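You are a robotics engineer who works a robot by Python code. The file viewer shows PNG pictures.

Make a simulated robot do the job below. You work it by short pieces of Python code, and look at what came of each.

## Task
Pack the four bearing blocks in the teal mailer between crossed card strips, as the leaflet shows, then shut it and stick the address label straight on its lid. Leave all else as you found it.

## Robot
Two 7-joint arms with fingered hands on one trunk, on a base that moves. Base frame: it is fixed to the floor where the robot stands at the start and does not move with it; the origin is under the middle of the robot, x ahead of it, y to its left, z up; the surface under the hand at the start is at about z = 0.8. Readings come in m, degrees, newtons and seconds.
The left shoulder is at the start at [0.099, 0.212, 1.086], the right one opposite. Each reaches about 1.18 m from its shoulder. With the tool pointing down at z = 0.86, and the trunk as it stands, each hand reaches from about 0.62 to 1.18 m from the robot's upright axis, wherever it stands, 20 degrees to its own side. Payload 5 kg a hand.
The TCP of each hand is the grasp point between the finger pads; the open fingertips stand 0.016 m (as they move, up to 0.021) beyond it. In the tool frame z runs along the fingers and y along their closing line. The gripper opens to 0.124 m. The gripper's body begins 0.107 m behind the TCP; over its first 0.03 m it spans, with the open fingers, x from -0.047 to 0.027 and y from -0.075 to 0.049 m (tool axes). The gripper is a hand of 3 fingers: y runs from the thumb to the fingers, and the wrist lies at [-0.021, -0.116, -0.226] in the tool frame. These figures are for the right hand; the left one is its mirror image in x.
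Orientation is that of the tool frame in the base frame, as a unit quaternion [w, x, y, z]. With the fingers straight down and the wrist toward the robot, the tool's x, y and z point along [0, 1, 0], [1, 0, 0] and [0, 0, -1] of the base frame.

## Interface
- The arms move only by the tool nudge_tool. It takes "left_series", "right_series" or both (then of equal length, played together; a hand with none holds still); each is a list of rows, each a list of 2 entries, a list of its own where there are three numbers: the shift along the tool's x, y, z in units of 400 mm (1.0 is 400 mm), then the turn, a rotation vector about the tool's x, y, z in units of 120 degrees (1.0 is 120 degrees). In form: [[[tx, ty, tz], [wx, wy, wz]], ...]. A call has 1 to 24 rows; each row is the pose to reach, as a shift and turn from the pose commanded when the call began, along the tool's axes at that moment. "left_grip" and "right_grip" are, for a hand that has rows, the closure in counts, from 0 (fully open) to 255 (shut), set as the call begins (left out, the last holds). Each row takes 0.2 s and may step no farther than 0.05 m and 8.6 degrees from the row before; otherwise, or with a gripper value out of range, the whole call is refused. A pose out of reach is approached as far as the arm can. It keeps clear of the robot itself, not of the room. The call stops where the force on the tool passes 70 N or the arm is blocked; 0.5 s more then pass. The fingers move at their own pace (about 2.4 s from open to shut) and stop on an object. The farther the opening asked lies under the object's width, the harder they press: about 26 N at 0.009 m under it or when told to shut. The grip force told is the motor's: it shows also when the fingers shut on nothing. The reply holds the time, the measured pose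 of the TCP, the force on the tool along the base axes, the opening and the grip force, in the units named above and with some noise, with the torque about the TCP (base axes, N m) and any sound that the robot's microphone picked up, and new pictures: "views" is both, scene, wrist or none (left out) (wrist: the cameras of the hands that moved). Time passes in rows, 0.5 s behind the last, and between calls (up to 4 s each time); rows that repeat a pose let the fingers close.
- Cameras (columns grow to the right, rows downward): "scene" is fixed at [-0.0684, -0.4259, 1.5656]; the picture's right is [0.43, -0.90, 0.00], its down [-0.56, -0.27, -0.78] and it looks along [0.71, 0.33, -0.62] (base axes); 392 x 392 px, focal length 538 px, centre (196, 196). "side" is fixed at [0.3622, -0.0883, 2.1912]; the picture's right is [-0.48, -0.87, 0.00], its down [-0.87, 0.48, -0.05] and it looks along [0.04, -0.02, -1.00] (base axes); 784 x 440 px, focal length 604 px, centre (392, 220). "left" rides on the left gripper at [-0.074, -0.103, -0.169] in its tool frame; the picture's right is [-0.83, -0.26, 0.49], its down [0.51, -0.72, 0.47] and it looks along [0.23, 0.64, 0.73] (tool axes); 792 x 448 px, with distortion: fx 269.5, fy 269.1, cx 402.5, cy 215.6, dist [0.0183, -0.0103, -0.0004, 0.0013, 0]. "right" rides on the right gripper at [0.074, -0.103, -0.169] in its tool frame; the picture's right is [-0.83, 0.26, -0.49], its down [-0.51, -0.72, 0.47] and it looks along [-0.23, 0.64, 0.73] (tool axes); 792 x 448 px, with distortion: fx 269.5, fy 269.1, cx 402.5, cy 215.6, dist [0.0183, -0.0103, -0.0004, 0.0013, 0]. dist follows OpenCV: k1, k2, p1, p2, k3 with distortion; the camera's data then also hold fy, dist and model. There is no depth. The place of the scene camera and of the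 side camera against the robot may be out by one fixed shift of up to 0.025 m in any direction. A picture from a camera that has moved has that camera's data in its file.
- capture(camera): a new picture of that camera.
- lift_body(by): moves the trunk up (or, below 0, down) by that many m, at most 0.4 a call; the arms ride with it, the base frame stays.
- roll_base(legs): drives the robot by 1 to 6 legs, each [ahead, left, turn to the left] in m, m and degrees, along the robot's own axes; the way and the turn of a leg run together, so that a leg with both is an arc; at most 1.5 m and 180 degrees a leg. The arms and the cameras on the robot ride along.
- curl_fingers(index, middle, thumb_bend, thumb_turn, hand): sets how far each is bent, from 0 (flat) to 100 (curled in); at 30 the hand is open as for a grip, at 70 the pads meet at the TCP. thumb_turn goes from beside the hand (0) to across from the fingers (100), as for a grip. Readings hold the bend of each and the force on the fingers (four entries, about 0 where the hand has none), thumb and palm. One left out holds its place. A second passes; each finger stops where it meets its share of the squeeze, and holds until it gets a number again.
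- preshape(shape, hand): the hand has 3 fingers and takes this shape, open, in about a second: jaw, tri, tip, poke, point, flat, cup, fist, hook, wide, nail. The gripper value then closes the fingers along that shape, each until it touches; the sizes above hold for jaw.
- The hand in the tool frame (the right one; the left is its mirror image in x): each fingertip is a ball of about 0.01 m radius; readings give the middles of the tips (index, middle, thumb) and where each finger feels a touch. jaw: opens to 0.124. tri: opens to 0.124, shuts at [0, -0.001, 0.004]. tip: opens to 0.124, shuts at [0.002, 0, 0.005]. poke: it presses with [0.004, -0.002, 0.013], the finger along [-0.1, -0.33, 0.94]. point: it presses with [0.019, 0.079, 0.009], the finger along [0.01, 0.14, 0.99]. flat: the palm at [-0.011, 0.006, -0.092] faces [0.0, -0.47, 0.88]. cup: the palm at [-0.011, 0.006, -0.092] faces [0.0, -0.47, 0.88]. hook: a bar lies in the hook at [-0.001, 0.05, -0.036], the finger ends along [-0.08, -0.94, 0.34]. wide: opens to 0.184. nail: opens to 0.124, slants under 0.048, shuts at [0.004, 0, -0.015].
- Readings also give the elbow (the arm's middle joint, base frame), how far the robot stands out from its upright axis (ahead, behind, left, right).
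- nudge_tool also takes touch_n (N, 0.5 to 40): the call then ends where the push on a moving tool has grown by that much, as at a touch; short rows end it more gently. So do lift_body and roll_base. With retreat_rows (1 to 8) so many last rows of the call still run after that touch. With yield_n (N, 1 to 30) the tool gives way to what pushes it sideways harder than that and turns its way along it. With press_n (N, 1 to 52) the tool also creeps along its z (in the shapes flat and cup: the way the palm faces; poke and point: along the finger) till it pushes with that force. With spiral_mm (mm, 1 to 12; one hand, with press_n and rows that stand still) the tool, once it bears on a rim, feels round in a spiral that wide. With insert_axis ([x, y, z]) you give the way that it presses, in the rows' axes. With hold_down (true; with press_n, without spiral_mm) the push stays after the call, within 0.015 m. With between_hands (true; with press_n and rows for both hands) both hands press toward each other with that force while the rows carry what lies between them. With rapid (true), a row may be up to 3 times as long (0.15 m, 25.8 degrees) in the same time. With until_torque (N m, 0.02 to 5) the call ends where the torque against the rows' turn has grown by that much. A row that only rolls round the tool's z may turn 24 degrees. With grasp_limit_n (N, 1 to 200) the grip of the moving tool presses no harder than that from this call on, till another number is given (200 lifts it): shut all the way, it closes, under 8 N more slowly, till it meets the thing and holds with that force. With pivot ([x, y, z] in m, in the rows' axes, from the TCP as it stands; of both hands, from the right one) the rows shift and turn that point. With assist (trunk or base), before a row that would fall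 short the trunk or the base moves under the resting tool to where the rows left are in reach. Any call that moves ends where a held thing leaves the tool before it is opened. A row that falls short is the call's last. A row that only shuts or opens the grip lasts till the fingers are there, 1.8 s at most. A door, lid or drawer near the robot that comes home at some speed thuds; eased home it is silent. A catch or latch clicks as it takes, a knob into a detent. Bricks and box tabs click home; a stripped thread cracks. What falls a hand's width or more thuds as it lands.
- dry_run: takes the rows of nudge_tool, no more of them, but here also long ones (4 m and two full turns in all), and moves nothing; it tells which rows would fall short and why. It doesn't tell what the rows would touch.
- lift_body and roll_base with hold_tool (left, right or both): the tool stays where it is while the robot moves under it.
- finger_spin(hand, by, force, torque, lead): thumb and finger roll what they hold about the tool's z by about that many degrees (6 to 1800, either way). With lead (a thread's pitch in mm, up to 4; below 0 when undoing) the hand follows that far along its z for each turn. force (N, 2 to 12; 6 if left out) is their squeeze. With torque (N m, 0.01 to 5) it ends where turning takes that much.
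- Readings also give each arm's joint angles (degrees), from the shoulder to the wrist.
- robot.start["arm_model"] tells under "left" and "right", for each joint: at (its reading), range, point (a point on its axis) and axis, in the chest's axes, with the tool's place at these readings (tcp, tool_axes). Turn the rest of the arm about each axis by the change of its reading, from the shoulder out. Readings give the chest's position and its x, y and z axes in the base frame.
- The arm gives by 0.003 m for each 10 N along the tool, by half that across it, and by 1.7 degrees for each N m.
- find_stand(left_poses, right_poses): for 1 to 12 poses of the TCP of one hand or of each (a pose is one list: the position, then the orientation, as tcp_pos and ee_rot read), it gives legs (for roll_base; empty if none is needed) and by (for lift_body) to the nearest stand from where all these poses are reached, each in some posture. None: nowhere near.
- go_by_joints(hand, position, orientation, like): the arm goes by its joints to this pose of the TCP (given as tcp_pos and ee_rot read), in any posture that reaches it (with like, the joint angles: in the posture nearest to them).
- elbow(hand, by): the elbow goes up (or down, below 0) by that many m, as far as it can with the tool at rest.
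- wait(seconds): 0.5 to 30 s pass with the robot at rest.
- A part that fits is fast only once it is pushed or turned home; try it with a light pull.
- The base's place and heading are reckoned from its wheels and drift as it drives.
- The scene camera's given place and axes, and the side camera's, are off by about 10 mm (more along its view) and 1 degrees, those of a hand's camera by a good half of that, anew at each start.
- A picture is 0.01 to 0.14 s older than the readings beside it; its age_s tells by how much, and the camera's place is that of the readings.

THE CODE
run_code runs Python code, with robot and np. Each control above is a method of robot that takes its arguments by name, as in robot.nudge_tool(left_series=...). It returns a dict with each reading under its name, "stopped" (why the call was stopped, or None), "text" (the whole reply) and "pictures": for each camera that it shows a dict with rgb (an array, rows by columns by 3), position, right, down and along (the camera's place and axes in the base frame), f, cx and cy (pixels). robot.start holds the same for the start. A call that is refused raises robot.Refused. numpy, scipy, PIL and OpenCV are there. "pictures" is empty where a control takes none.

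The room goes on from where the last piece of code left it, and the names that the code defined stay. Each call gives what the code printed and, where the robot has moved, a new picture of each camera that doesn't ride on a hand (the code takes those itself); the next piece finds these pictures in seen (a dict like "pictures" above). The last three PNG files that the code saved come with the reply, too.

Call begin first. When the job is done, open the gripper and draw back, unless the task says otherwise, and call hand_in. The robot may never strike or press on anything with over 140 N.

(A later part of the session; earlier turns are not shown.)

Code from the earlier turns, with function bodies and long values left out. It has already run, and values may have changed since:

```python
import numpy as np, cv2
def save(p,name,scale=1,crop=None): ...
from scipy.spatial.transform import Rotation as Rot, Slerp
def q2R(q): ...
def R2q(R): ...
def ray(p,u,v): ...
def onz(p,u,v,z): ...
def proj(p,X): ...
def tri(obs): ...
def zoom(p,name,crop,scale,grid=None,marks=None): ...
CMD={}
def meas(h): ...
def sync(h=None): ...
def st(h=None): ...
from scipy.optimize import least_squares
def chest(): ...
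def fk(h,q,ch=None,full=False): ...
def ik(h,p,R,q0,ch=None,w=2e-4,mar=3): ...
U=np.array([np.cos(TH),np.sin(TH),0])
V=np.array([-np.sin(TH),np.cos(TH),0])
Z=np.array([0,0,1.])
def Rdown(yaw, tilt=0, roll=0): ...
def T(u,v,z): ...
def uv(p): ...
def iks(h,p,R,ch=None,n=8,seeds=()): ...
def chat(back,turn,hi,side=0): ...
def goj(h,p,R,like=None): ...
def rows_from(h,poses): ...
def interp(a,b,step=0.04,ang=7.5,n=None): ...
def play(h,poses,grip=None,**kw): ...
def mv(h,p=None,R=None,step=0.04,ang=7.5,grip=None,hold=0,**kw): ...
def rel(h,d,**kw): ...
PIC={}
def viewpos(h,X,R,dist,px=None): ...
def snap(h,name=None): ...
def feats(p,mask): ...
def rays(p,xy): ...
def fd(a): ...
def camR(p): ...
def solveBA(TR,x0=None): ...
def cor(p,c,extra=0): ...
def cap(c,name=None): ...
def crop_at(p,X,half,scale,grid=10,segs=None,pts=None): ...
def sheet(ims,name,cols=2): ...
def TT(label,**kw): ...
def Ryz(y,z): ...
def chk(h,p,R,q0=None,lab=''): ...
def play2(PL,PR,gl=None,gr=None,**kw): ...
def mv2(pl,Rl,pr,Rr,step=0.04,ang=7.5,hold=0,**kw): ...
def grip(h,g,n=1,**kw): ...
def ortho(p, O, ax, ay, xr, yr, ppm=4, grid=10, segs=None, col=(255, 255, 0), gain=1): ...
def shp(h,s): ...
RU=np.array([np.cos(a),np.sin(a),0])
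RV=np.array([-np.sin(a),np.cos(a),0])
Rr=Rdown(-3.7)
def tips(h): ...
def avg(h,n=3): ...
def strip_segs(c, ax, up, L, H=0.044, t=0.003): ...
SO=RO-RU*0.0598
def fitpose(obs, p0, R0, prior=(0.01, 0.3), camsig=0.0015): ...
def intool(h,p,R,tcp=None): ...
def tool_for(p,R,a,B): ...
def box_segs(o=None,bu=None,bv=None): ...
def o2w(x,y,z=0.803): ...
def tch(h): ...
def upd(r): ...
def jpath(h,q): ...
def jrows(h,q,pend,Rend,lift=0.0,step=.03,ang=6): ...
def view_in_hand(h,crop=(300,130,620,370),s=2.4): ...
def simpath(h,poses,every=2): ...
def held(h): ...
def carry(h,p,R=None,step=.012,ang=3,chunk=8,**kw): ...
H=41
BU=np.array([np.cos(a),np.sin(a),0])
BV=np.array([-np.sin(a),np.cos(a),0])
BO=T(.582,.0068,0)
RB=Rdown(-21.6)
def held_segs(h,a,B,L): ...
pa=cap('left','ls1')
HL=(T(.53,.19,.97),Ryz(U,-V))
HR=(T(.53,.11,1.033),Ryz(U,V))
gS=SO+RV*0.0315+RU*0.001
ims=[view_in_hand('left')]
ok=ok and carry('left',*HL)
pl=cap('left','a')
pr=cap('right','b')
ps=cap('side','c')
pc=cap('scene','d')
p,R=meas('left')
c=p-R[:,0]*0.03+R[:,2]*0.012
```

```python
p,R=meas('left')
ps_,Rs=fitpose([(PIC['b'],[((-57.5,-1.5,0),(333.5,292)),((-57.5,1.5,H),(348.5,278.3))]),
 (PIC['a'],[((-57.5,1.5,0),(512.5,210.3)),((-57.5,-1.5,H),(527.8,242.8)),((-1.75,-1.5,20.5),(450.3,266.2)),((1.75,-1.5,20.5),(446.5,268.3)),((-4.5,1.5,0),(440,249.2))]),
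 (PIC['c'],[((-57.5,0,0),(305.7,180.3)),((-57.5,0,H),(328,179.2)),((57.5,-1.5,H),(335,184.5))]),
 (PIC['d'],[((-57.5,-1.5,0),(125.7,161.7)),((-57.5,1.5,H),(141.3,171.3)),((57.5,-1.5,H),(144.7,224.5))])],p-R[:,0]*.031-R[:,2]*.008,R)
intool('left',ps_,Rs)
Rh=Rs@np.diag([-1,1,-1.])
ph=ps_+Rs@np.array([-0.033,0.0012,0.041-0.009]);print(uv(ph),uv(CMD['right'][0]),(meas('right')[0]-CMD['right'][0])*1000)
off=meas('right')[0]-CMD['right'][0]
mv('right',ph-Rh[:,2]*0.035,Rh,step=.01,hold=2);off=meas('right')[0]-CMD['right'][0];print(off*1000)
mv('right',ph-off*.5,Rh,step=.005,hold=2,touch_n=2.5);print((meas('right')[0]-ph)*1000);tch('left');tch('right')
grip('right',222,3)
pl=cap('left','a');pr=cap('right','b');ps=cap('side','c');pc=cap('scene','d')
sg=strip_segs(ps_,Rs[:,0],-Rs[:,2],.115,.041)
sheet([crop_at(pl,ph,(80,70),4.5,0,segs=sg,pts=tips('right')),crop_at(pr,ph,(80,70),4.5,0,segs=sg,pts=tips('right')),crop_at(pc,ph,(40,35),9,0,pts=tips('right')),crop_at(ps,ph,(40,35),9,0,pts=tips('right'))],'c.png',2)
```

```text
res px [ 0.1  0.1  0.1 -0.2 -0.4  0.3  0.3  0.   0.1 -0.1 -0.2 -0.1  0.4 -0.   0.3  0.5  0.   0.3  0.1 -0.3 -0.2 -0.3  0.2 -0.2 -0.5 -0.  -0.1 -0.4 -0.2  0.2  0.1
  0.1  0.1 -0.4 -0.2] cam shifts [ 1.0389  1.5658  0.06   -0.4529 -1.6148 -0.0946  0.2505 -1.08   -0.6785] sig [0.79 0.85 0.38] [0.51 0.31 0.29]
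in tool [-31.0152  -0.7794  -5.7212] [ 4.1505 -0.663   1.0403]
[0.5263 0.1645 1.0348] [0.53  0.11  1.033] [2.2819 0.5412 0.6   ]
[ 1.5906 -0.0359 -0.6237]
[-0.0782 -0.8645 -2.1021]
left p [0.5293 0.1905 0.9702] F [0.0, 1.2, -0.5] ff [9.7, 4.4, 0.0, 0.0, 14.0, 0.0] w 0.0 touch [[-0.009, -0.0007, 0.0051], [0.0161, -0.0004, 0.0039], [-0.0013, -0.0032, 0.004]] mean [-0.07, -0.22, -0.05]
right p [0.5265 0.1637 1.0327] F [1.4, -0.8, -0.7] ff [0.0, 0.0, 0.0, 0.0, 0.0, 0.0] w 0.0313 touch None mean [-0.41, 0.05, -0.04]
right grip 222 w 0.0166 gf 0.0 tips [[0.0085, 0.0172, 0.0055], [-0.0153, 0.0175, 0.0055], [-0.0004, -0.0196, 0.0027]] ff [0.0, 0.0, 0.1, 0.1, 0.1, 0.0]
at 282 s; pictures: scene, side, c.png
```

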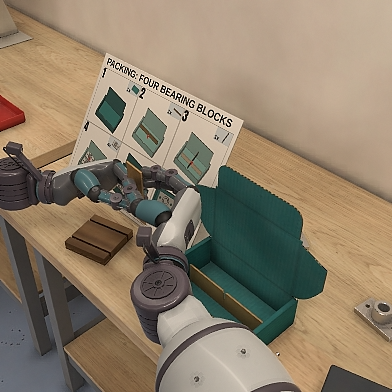

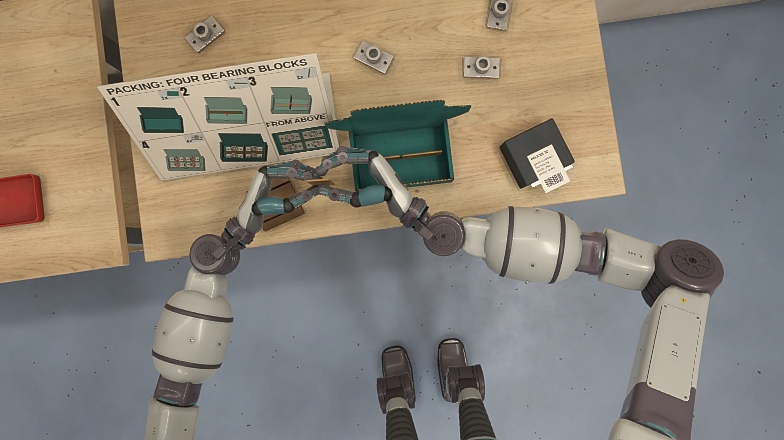

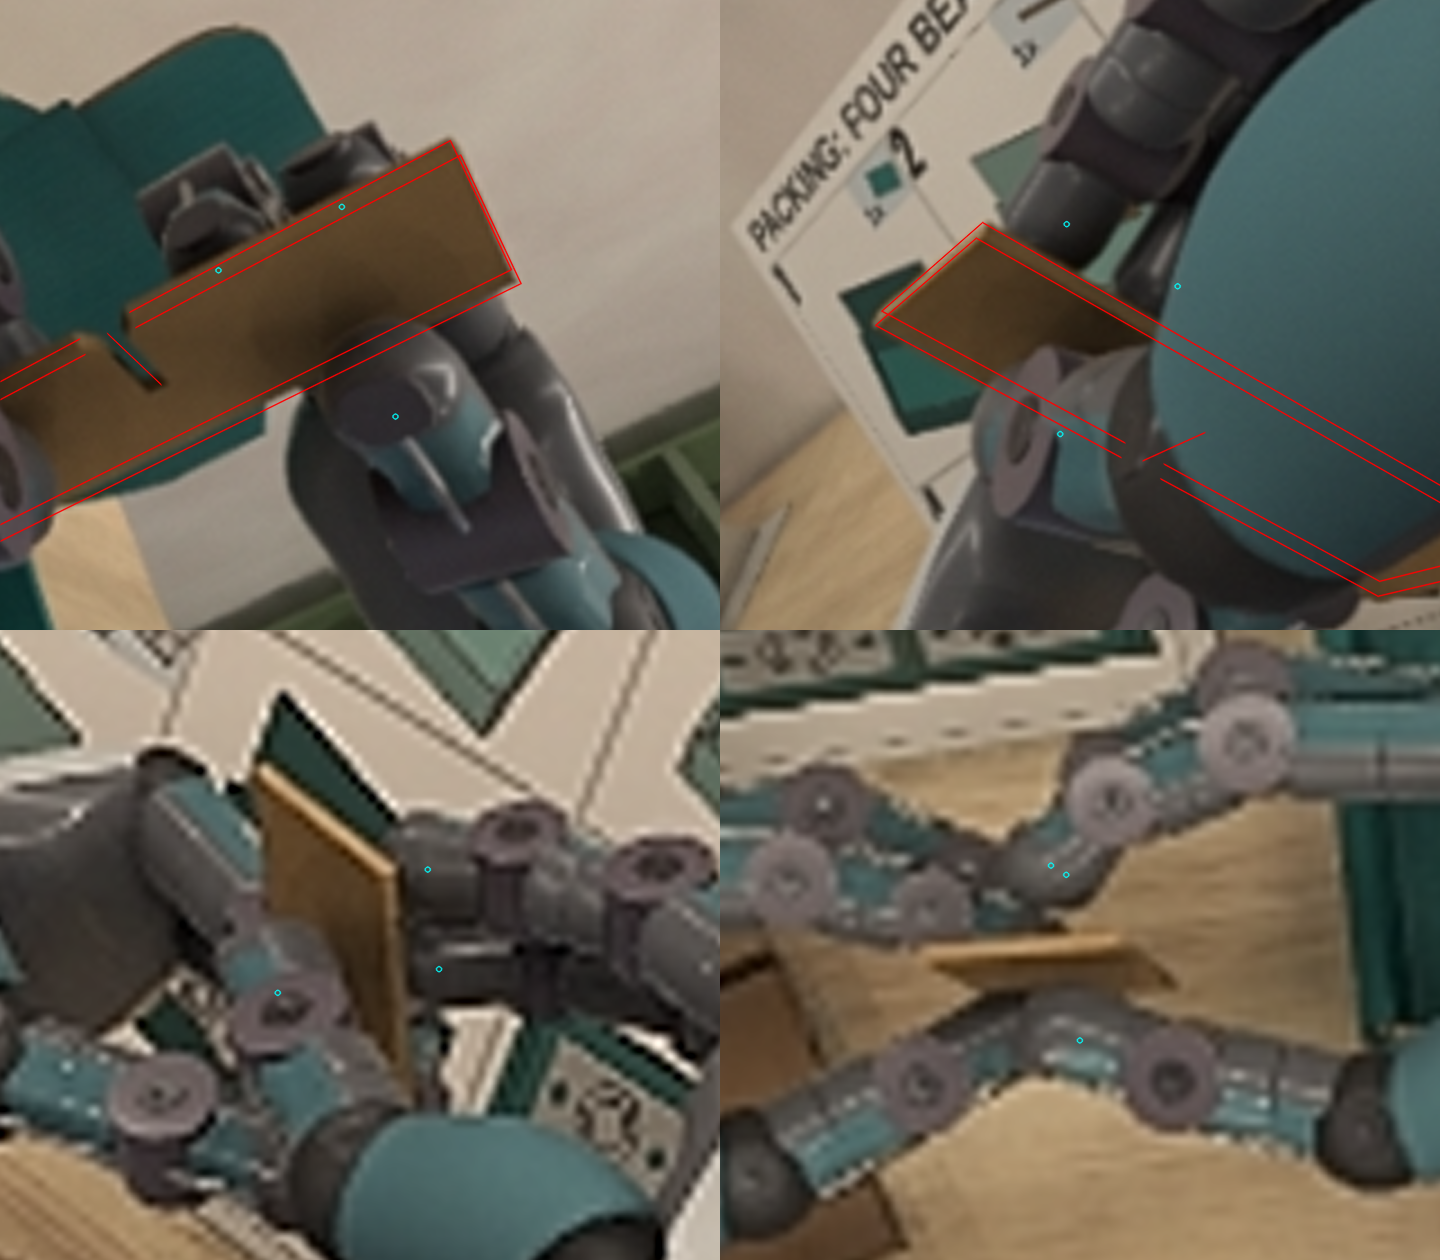

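```python
rel('right',Z*0.002,hold=1)
grip('right',255,8,grasp_limit_n=14);tch('right');tch('left')
if held('right'):
    grip('left',255,3,grasp_limit_n=4);grip('left',205,3);tch('right')
    rel('left',V*0.05,step=.008,touch_n=3);tch('right');st()
    mv('left',T(.53,.26,.99),hold=1)
pl=cap('left','a');pr=cap('right','b');ps=cap('side','c');pc=cap('scene','d')
sheet([crop_at(pl,ps_,(80,70),4.5,0,segs=sg),crop_at(pr,ph,(80,70),4.5,0,segs=sg),crop_at(pc,ps_,(40,35),9,0),crop_at(ps,ps_,(40,35),9,0)],'c.png',2)
```

```text
right grip 255 w 0.0006 gf 14.0 tips [[0.0078, 0.0089, 0.0049], [-0.0162, 0.0092, 0.0038], [-0.0001, -0.0095, 0.0023]] ff [8.5, 3.2, 0.1, 0.0, 12.6, 0.1]
right p [0.5277 0.1643 1.0358] F [-1.2, 1.0, -0.6] ff [8.5, 3.2, 0.1, 0.0, 12.6, 0.1] w 0.0006 touch [[0.0094, 0.0023, 0.0038], [-0.0149, 0.0017, 0.0038], [0.0, -0.0022, 0.0022]] mean [-0.48, 0.18, 0.04]
left p [0.5295 0.1906 0.9701] F [0.5, 0.0, -0.4] ff [10.5, 3.8, 0.0, 0.0, 13.4, 0.0] w 0.0 touch [[-0.0093, 0.0003, 0.0048], [0.0155, 0.0, 0.0044], [-0.0015, -0.0028, 0.0043]] mean [0.41, -0.33, 0.01]
left grip 255 w 0.0 gf 4.5 tips [[-0.0091, 0.0071, 0.0061], [0.014, 0.0079, 0.0038], [-0.0013, -0.0125, 0.0038]] ff [5.1, 1.0, 0.1, 0.0, 5.3, 0.1]
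left grip 205 w 0.0246 gf 0.1 tips [[-0.0088, 0.022, 0.0047], [0.0141, 0.0212, 0.0052], [-0.0002, -0.0227, 0.0037]] ff [0.0, 0.0, 0.0, 0.0, 0.0, 0.0]
right p [0.5278 0.1643 1.0359] F [0.5, 0.0, 0.5] ff [8.2, 4.0, 0.0, 0.0, 12.2, 0.0] w 0.0006 touch [[0.0091, 0.0012, 0.0042], [-0.0152, 0.0003, 0.0043], [-0.0001, -0.0012, 0.0048]] mean [-0.24, 0.04, 0.04]
right p [0.5278 0.1643 1.036 ] F [0.0, -0.4, 0.1] ff [8.4, 4.3, 0.0, 0.0, 12.8, 0.0] w 0.0002 touch [[0.0089, 0.0005, 0.0036], [-0.0161, 0.0005, 0.0042], [-0.0001, -0.0017, 0.0043]] mean None
left p [0.5797 0.0334 0.9703] y [ 0.934 -0.356  0.009] z [-0.356 -0.934  0.002] F [-0.3, 0.3, 0.3] T [0.06, 0.0, 0.01] w 0.0246 gf 0.0 
    q [14.4, 45.7, -12.5, 98.2, 139.6, -38.7, -6.8] elb [0.1781, 0.521, 1.001]
right p [ 0.5516 -0.0357  1.036 ] y [ 0.906 -0.423  0.033] z [ 0.423  0.906 -0.014] F [0.0, -0.4, 0.1] T [-0.01, -0.01, 0.01] w 0.0002 gf 14.5 
    q [61.8, 36.9, -81.8, 112.3, 131.6, 26.3, 8.6] elb [0.073, -0.5296, 1.0676]
at 291 s; pictures: scene, side, c.png
```

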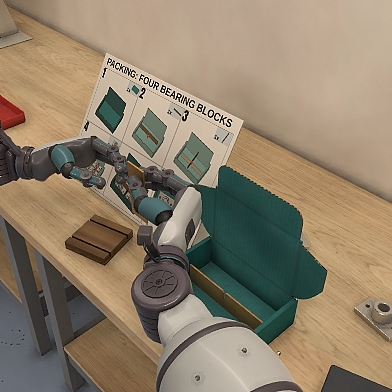

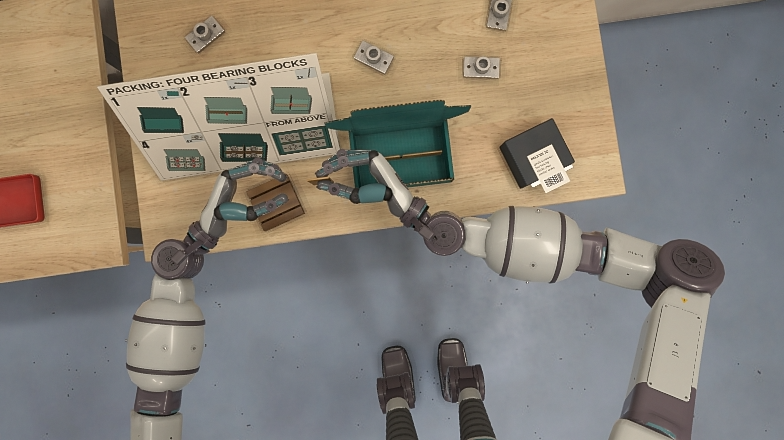

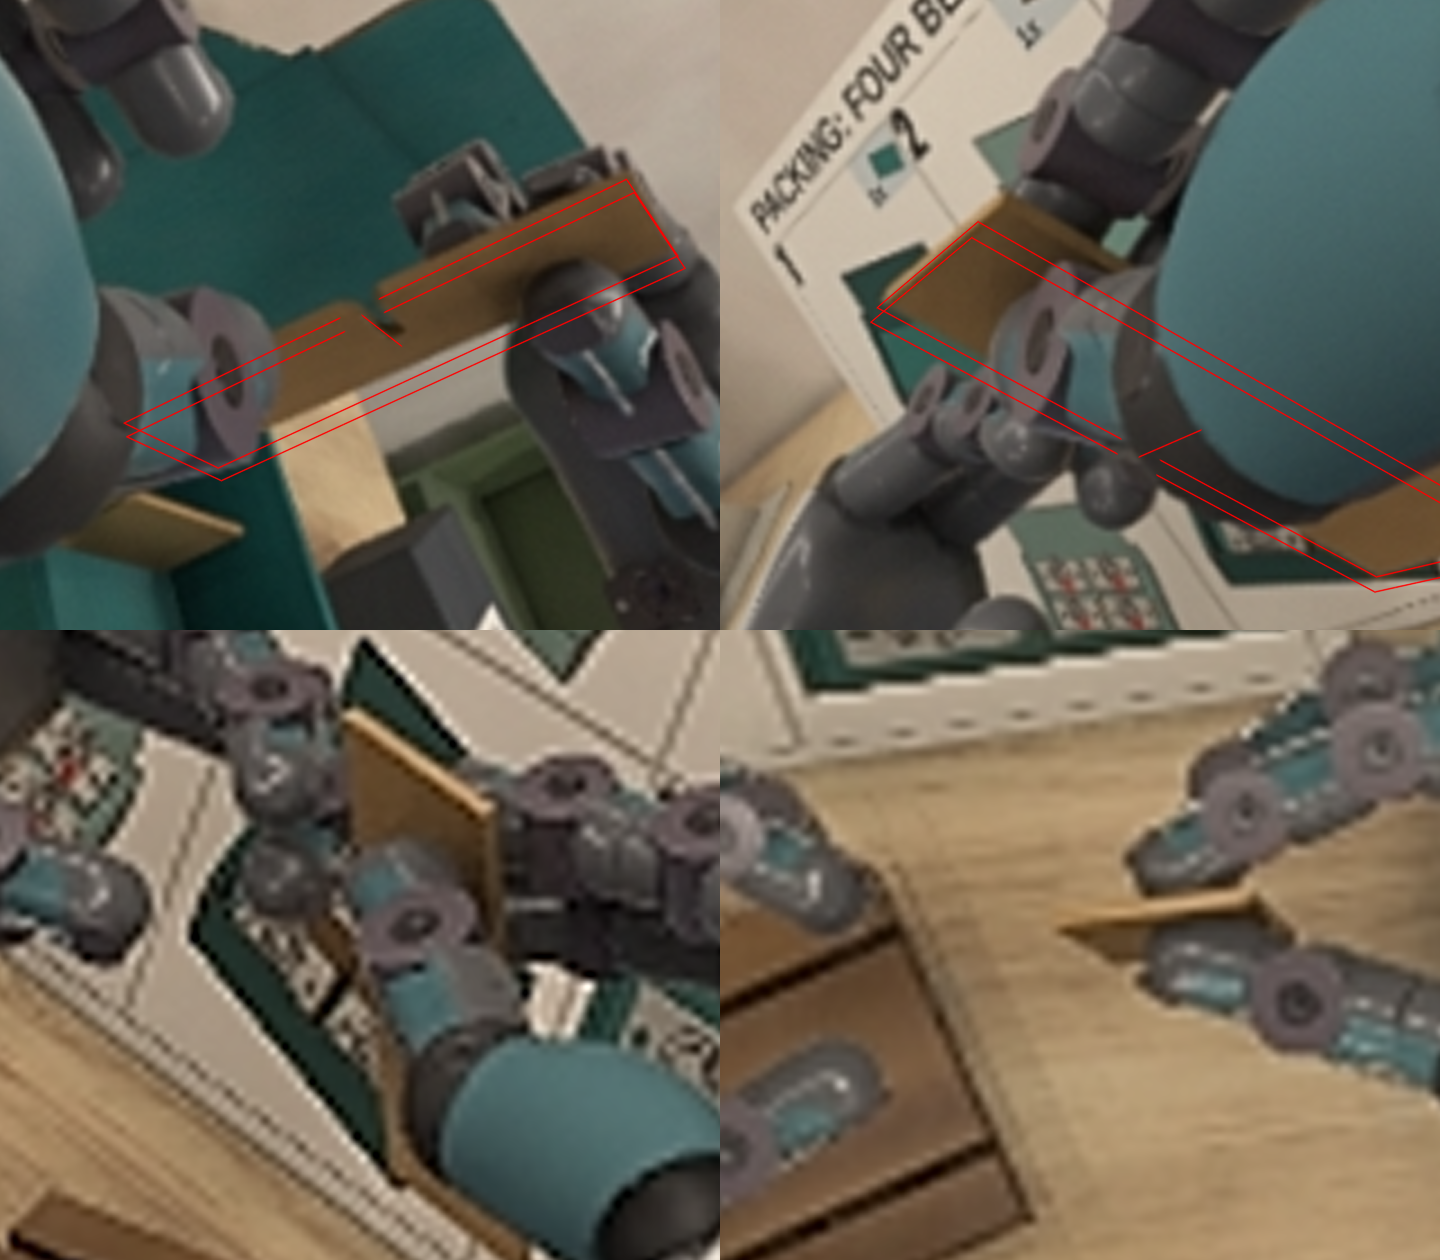

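```python
mv('left',T(.51,.33,1.03),HL[1],step=.03)
mv('left',T(.50,.30,1.02),Rdown(-30,0),ang=6);st('left')
RS=Rdown(68.4);pS=T(.54,.03,.97)
q=chk('right',pS,RS,[60,32,-61,94,79,-66,-44]);jpath('right',q)
simpath('right',interp(CMD['right'],(pS,RS),.03,6),2)
```

```text
left p [0.573  0.1006 1.0197] y [ 0.869 -0.495  0.005] z [ 0.006  0.001 -1.   ] F [-0.4, 0.6, -0.5] T [0.0, -0.03, 0.02] w 0.0246 gf 0.1 
    q [43.6, 67.1, -33.6, 129.0, 48.0, -71.7, 42.1] elb [0.3004, 0.5763, 1.1771]
 right e 0.0000 [ 68.  32. -58. 102.  80. -73. -32.] elbow uv [ 0.306 -0.436  1.102] wrist [ 0.56  -0.086  1.196]
  tcp [0.53 0.16 1.04] wr [ 0.4  -0.05  1.01] el [ 0.26 -0.47  1.07]
  tcp [0.5  0.19 1.06] wr [ 0.43 -0.05  1.04] el [ 0.26 -0.46  1.07]
  tcp [0.48 0.2  1.05] wr [ 0.46 -0.06  1.07] el [ 0.27 -0.46  1.08]
  tcp [0.47 0.18 1.03] wr [ 0.49 -0.06  1.1 ] el [ 0.28 -0.45  1.08]
  tcp [0.48 0.15 1.  ] wr [ 0.51 -0.07  1.13] el [ 0.29 -0.45  1.09]
  tcp [0.51 0.1  0.98] wr [ 0.54 -0.08  1.16] el [ 0.3  -0.44  1.1 ]
  tcp [0.54 0.03 0.97] wr [ 0.56 -0.09  1.2 ] el [ 0.31 -0.44  1.1 ]
0 e 0.0000 [ 64.  38. -83. 112. 130.  22.   8.] tcp [0.53 0.16 1.03] wr [ 0.41 -0.07  1.02] el [ 0.26 -0.48  1.08]
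2 e 0.0001 [ 66.  40. -82. 110. 125.  12.   6.] tcp [0.53 0.15 1.03] wr [ 0.44 -0.09  1.03] el [ 0.26 -0.49  1.1 ]
4 e 0.0002 [ 67.  41. -80. 108. 121.   1.   4.] tcp [0.53 0.13 1.02] wr [ 0.47 -0.11  1.04] el [ 0.26 -0.5   1.11]
6 e 0.0001 [ 68.  42. -77. 106. 119.  -9.  -2.] tcp [0.53 0.12 1.01] wr [ 0.49 -0.13  1.06] el [ 0.27 -0.5   1.12]
8 e 0.0001 [ 70.  42. -77. 104. 117. -18.  -7.] tcp [0.53 0.11 1.01] wr [ 0.52 -0.14  1.08] el [ 0.28 -0.5   1.13]
10 e 0.0000 [ 74.  41. -78. 102. 115. -26. -12.] tcp [0.53 0.09 1.  ] wr [ 0.54 -0.14  1.11] el [ 0.29 -0.5   1.15]
12 e 0.0000 [ 77.  41. -79. 101. 112. -32. -17.] tcp [0.53 0.08 1.  ] wr [ 0.55 -0.14  1.13] el [ 0.3  -0.5   1.17]
14 e 0.0000 [ 81.  40. -81. 101. 109. -38. -21.] tcp [0.54 0.07 0.99] wr [ 0.56 -0.13  1.15] el [ 0.31 -0.49  1.19]
16 e 0.0000 [ 84.  39. -84. 101. 105. -43. -24.] tcp [0.54 0.06 0.98] wr [ 0.57 -0.12  1.17] el [ 0.33 -0.49  1.21]
18 e 0.0000 [ 87.  38. -86. 101. 100. -48. -28.] tcp [0.54 0.04 0.98] wr [ 0.57 -0.1   1.18] el [ 0.34 -0.48  1.23]
20 e 0.0000 [ 90.  37. -89. 102.  95. -52. -31.] tcp [0.54 0.03 0.97] wr [ 0.56 -0.09  1.2 ] el [ 0.35 -0.47  1.24]
at 296 s; pictures: scene, side
```

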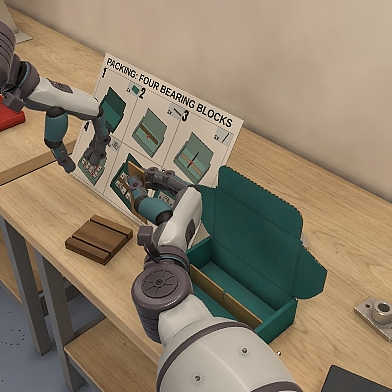

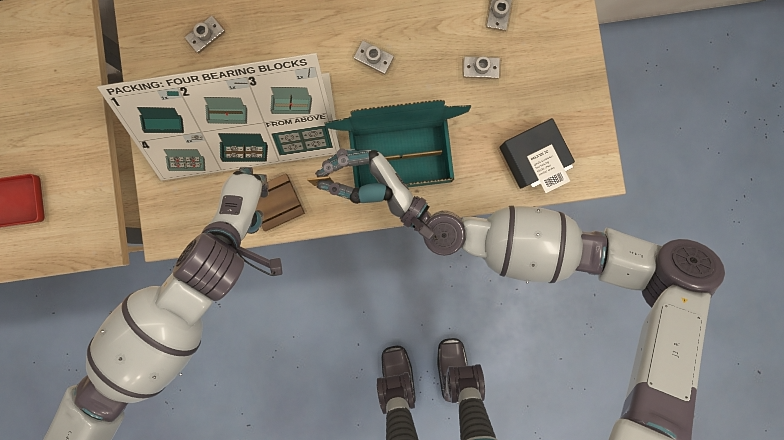

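```python
ok=carry('right',T(.53,.03,.96),RS);st('right');tch('right')
ok=ok and carry('right',T(.543,.007,.91),RS,step=.008);play('right',[CMD['right']]*2);tch('right')
mv('left',T(.50,.24,.97),Rdown(-35,5),hold=2);st()
pl=cap('left','a');pr=cap('right','b');ps=cap('side','c');pc=cap('scene','d')
c=BO+Z*.87
sheet([crop_at(pl,c,(110,90),6,10)],'a.png',1);sheet([crop_at(pr,c,(150,120),5,10),],'b.png',1);sheet([crop_at(pc,c,(70,60),8,10)],'c.png',1)
```

```text
right p [ 0.5091 -0.1626  0.96  ] y [ 0.369  0.929 -0.006] z [ 0.006 -0.009 -1.   ] F [-0.2, -0.1, 1.1] T [0.01, 0.01, 0.02] w 0.0001 gf 14.2 
    q [87.9, 37.6, -86.6, 103.3, 91.6, -52.8, -29.3] elb [0.1516, -0.5629, 1.2244]
right p [0.5336 0.0306 0.96  ] F [-0.2, -0.1, 1.1] ff [8.3, 3.9, 0.1, 0.0, 12.2, 0.0] w 0.0001 touch [[0.0086, 0.0016, 0.0044], [-0.0151, 0.001, 0.0033], [0.0009, -0.002, 0.0048]] mean None
right p [0.545  0.0078 0.9093] F [0.2, 0.3, 0.0] ff [8.1, 3.7, 0.0, 0.0, 12.1, 0.0] w 0.0001 touch [[0.0088, 0.0012, 0.0039], [-0.0152, 0.0008, 0.0039], [0.001, -0.0017, 0.0041]] mean [0.38, -0.43, 0.13]
left p [0.5508 0.0469 0.9684] y [ 0.818 -0.568  0.096] z [ 0.08  -0.053 -0.995] F [-0.3, 0.4, 0.8] T [-0.01, 0.02, -0.02] w 0.0246 gf 0.0 
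    q [39.4, 61.2, -37.2, 130.0, 36.3, -66.4, 42.3] elb [0.2981, 0.55, 1.1273]
right p [ 0.5119 -0.1875  0.9082] y [ 0.371  0.929 -0.004] z [ 0.007 -0.007 -1.   ] F [0.5, 0.6, -0.2] T [0.01, -0.01, 0.05] w 0.0001 gf 14.9 
    q [84.4, 38.3, -87.3, 99.4, 92.3, -50.7, -35.4] elb [0.1365, -0.5609, 1.1998]
at 310 s; pictures: scene, side, a.png, b.png, c.png
```

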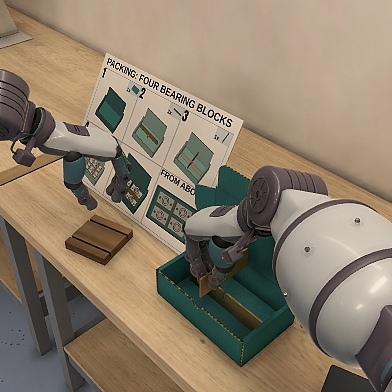

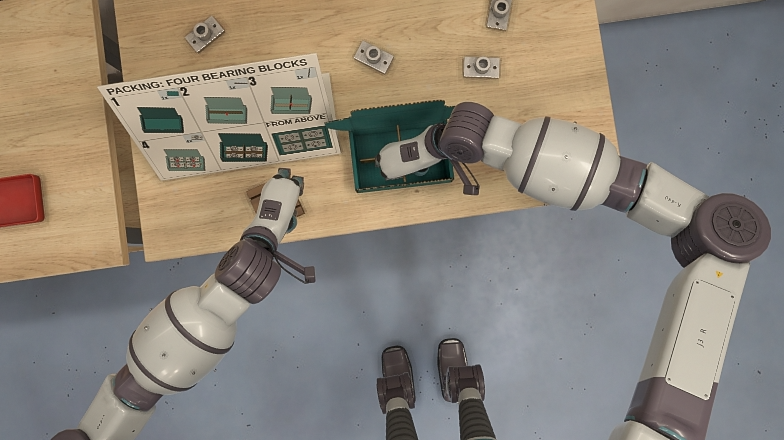

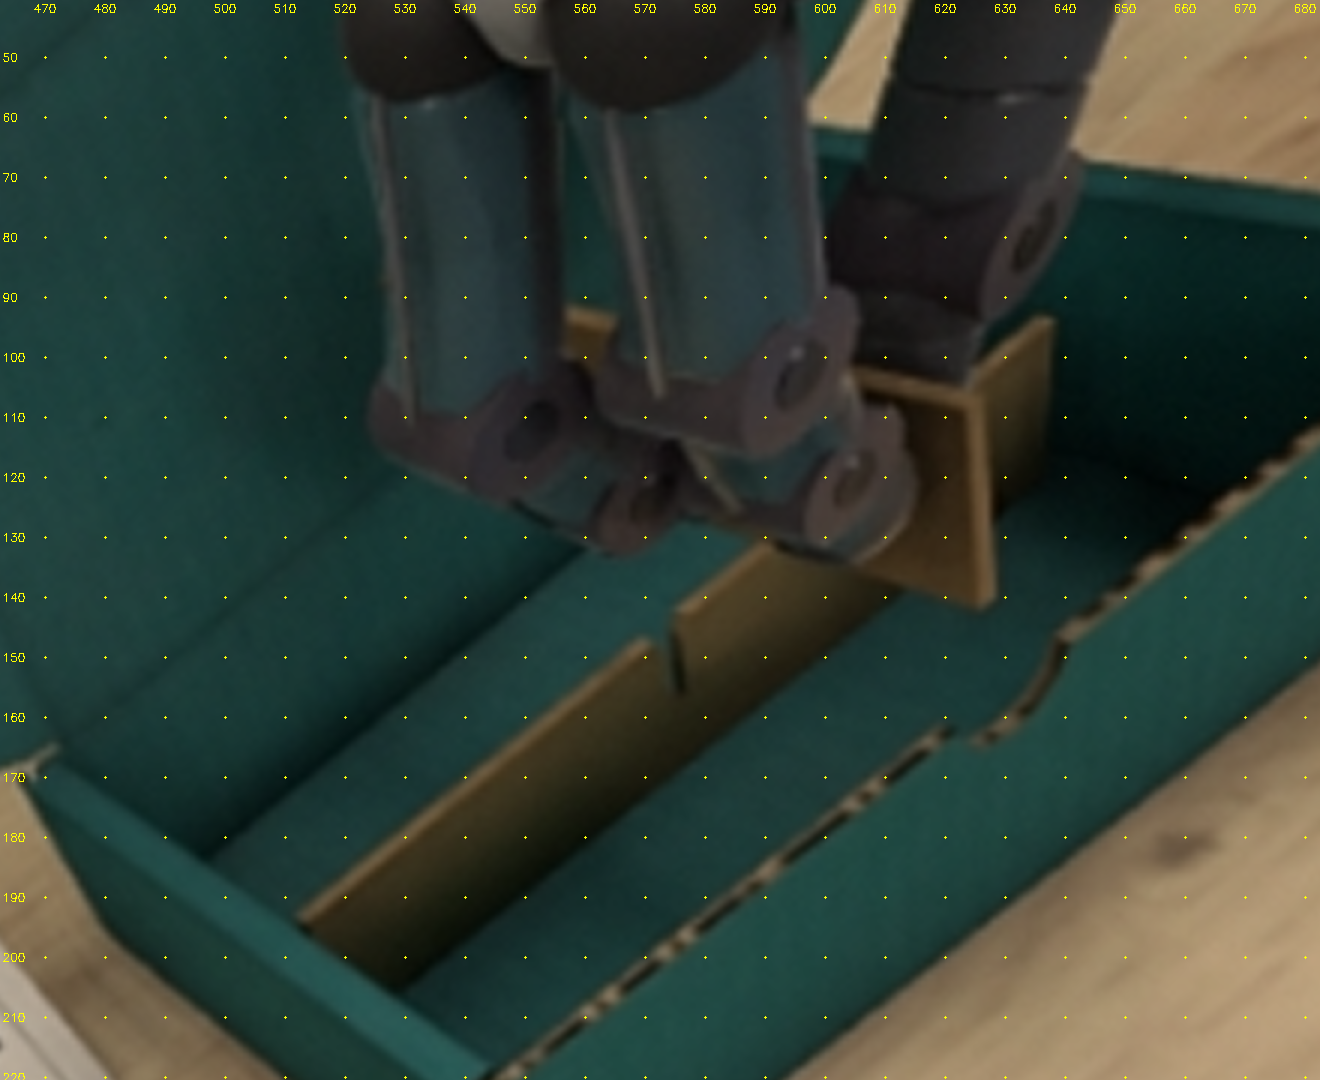

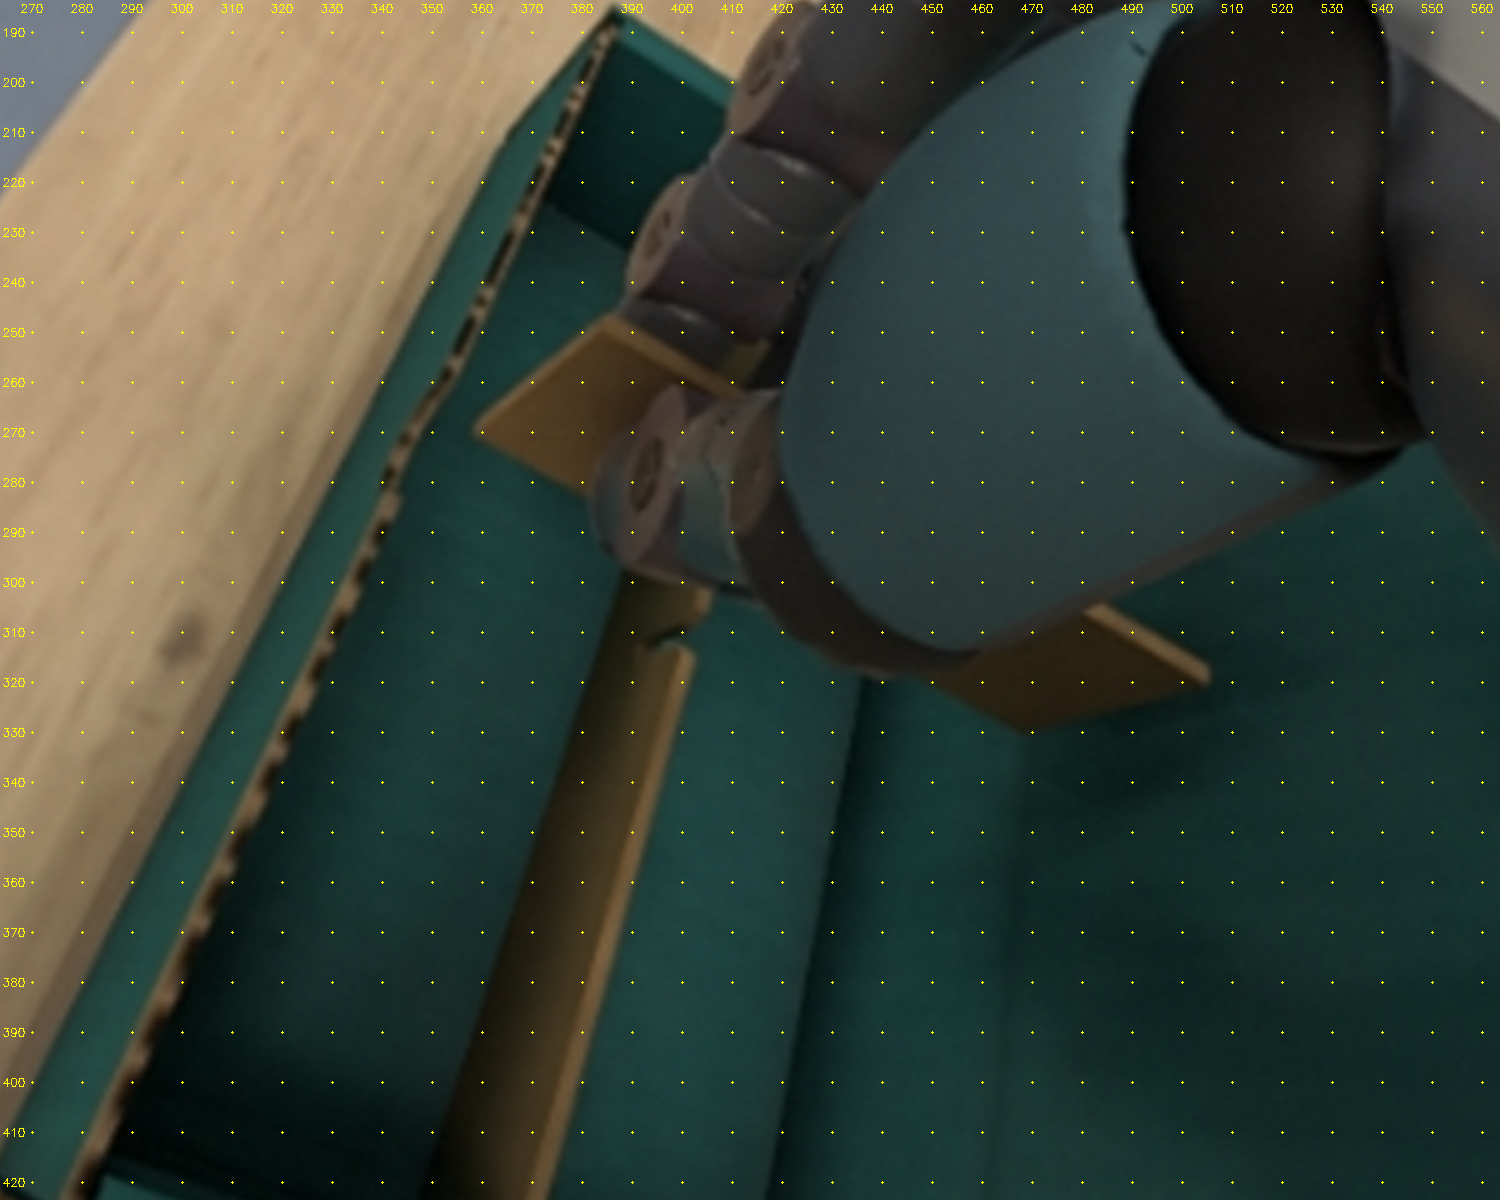

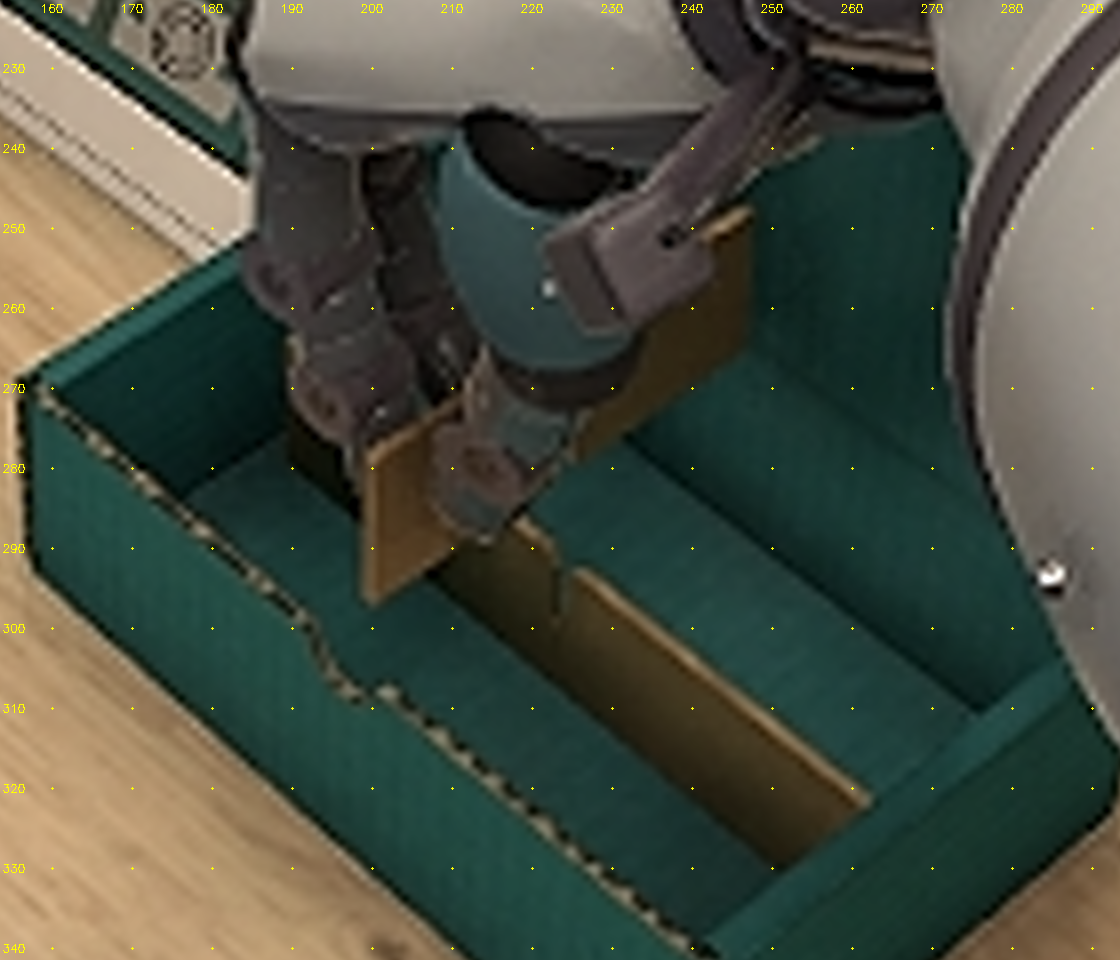

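```python
def fit2(obs,poses,camsig=0.0015):
    # obs: list of (pic,[(obj,model mm,(u,v))]); poses: list of (p,R,prior6)
    n=len(poses)
    def get(x,k): return poses[k][0]+x[6*k:6*k+3],poses[k][1]@Rot.from_rotvec(x[6*k+3:6*k+6]).as_matrix()
    def f(x):
        e=[]
        for i,(pic,L) in enumerate(obs):
            d=np.zeros(3) if i==0 else x[6*n+3*(i-1):6*n+3*i]
            W=np.array([get(x,k)[0]+get(x,k)[1]@np.array(m)/1000 for k,m,_ in L])
            e.append((proj(pic,W+d)-np.array([q for *_,q in L])).ravel()/0.5)
        e.append(x[6*n:]/camsig)
        for k in range(n): e.append(x[6*k:6*k+6]/np.array(poses[k][2]))
        return np.concatenate(e)
    s=least_squares(f,np.zeros(6*n+3*len(obs)-3),x_scale=0.01);x=s.x
    m=2*sum(len(L) for _,L in obs);print('res',(s.fun[:m]*.5).round(1),'shifts',(x[6*n:]*1000).round(1))
    return [get(x,k) for k in range(n)]
p,R=meas('right');free=[.01]*3+[.3]*3
(pSh,RSh),(pLg,RLg)=fit2([(PIC['b'],[(0,(57.5,1.5,0),(385.5,246)),(0,(57.5,-1.5,H),(358,270)),(0,(-57.5,-1.5,0),(505.7,320.7)),(0,(-57.5,1.5,0),(505.5,317.5)),(0,(-57.5,-1.5,H),(468.5,330.5)),
   (1,(-4.5,1.5,0),(402.7,314.5)),(1,(-4.5,-1.5,0),(399.7,313.3)),(1,(4.5,1.5,0),(405.5,305)),(1,(0,-1.5,20.5),(392.5,312.7))]),
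 (PIC['a'],[(0,(57.5,1.5,0),(623.5,107.5)),(0,(57.5,-1.5,0),(626.5,105.3)),(0,(57.5,1.5,H),(626,142)),(0,(57.5,-1.5,H),(628.5,139.5)),
   (1,(91.5,1.5,0),(512,193)),(1,(-91.5,-1.5,0),(638.3,93.7)),(1,(4.5,1.5,0),(570,146.5)),(1,(-4.5,1.5,0),(575,141.7)),(1,(0,-1.5,20.5),(576.5,156.5))]),
 (PIC['d'],[(0,(57.5,-1.5,0),(201,278.7)),(0,(57.5,-1.5,H),(200.7,297.5)),(0,(-57.5,-1.5,0),(247.7,248)),(0,(-57.5,-1.5,H),(247.3,265.3)),
   (1,(-91.5,1.5,0),(262.7,321.3)),(1,(-4.5,0,0),(225.5,293)),(1,(4.5,0,0),(222,290)),(1,(91.5,-1.5,0),(189.3,264.5)),(1,(91.5,-1.5,H),(189,279.5))])],
 [(p-R[:,0]*.033-R[:,2]*.009,R,free),(BO+Z*.846,RB,[.01]*3+[.002,.002,.3])])
sA,sB=intool('right',pSh,RSh);print('long',uv(pLg),(pLg-BO)@BU,(pLg-BO)@BV,np.degrees(np.arctan2(RLg[1,1],RLg[0,1])));print('short',uv(pSh))
```

```text
res [ 0.1 -0.1  0.6  0.  -0.2  0.2 -0.1 -0.3  0.1 -0.   0.1 -0.1  0.4 -0.3 -0.2  0.3 -1.3  0.2  0.3  0.5  0.1  0.2 -0.1 -0.7 -0.  -0.4  0.1  0.2 -0.  -0.3 -0.6
  0.2  0.5  0.  -0.3  0.2 -0.2  0.7 -0.2 -0.3  0.5  0.2 -0.5  0.2  0.2  0.2  0.3 -0.4  0.2 -0.2 -0.2 -0.4  0.  -0.5] shifts [ 0.5  0.6 -0.7 -1.  -0.2 -1.2]
in tool [-35.1917  -0.6892 -13.3739] [ 2.3787  2.4505 -0.4616]
long [0.5828 0.0068 0.8487] 0.0008215727009679514 -6.73963684014017e-06 -21.96980558946634
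short [0.5802 0.0073 0.9219]
at 310 s; pictures: none, as the robot has not moved
```

```python
RT=RLg@Rot.from_euler('z',-90,degrees=True).as_matrix();print(RT[:,1],BV)
def goto_fine(h,p,R,tol=0.0005,n=3,**kw):
    for i in range(n):
        pm,Rm=meas(h);e=p-pm;ea=R@Rm.T
        if np.linalg.norm(e)<tol and Rot.from_matrix(ea).magnitude()<np.radians(.25):break
        mv(h,CMD[h][0]+e*.8,Rot.from_rotvec(.8*Rot.from_matrix(ea).as_rotvec()).as_matrix()@CMD[h][1],step=.004,hold=1,**kw)
    print('fine err',((meas(h)[0]-p)*1000).round(1),np.degrees(Rot.from_matrix(meas(h)[1]@R.T).as_rotvec()).round(2))
pt,Rt=tool_for(pLg+Z*(0.041+0.005),RT,sA,sB)
off=meas('right')[0]-CMD['right'][0];print(off*1000)
carry('right',pt-off,Rt,step=.004,ang=1);goto_fine('right',pt,Rt);tch('right')
mv('left',T(.46,.17,.96),Rdown(-10,15),hold=2)
pl=cap('left','a');pr=cap('right','b');pc=cap('scene','d')
def sg2():
    p,R=meas('right');Rs=R@sB
    return strip_segs(p+R@sA+Rs[:,2]*.041,Rs[:,0],Rs[:,2],.115,.041)+strip_segs(pLg,RLg[:,0],Z,.183,.041)
c=pLg+Z*.01
sheet([crop_at(pl,c,(70,50),5.5,0),crop_at(pl,c,(70,50),5.5,0,segs=sg2()),crop_at(pr,c,(70,50),5.5,0),crop_at(pr,c,(70,50),5.5,0,segs=sg2()),crop_at(pc,c,(35,25),11,0),crop_at(pc,c,(35,25),11,0,segs=sg2())],'a.png',2)
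```

```text
[ 0.3741  0.9274 -0.    ] [0.3681 0.9298 0.    ]
[ 2.4573  0.5587 -1.8   ]
fine err [-0.8 -1.3  0.8] [-0.35 -0.4   0.38]
right p [0.5481 0.0074 0.8807] F [0.2, 0.2, 0.1] ff [8.3, 4.0, 0.0, 0.1, 12.4, 0.0] w 0.0001 touch [[0.0094, 0.0027, 0.0042], [-0.0153, 0.0011, 0.005], [0.0011, -0.0023, 0.0041]] mean None
at 316 s; pictures: scene, side, a.png
```

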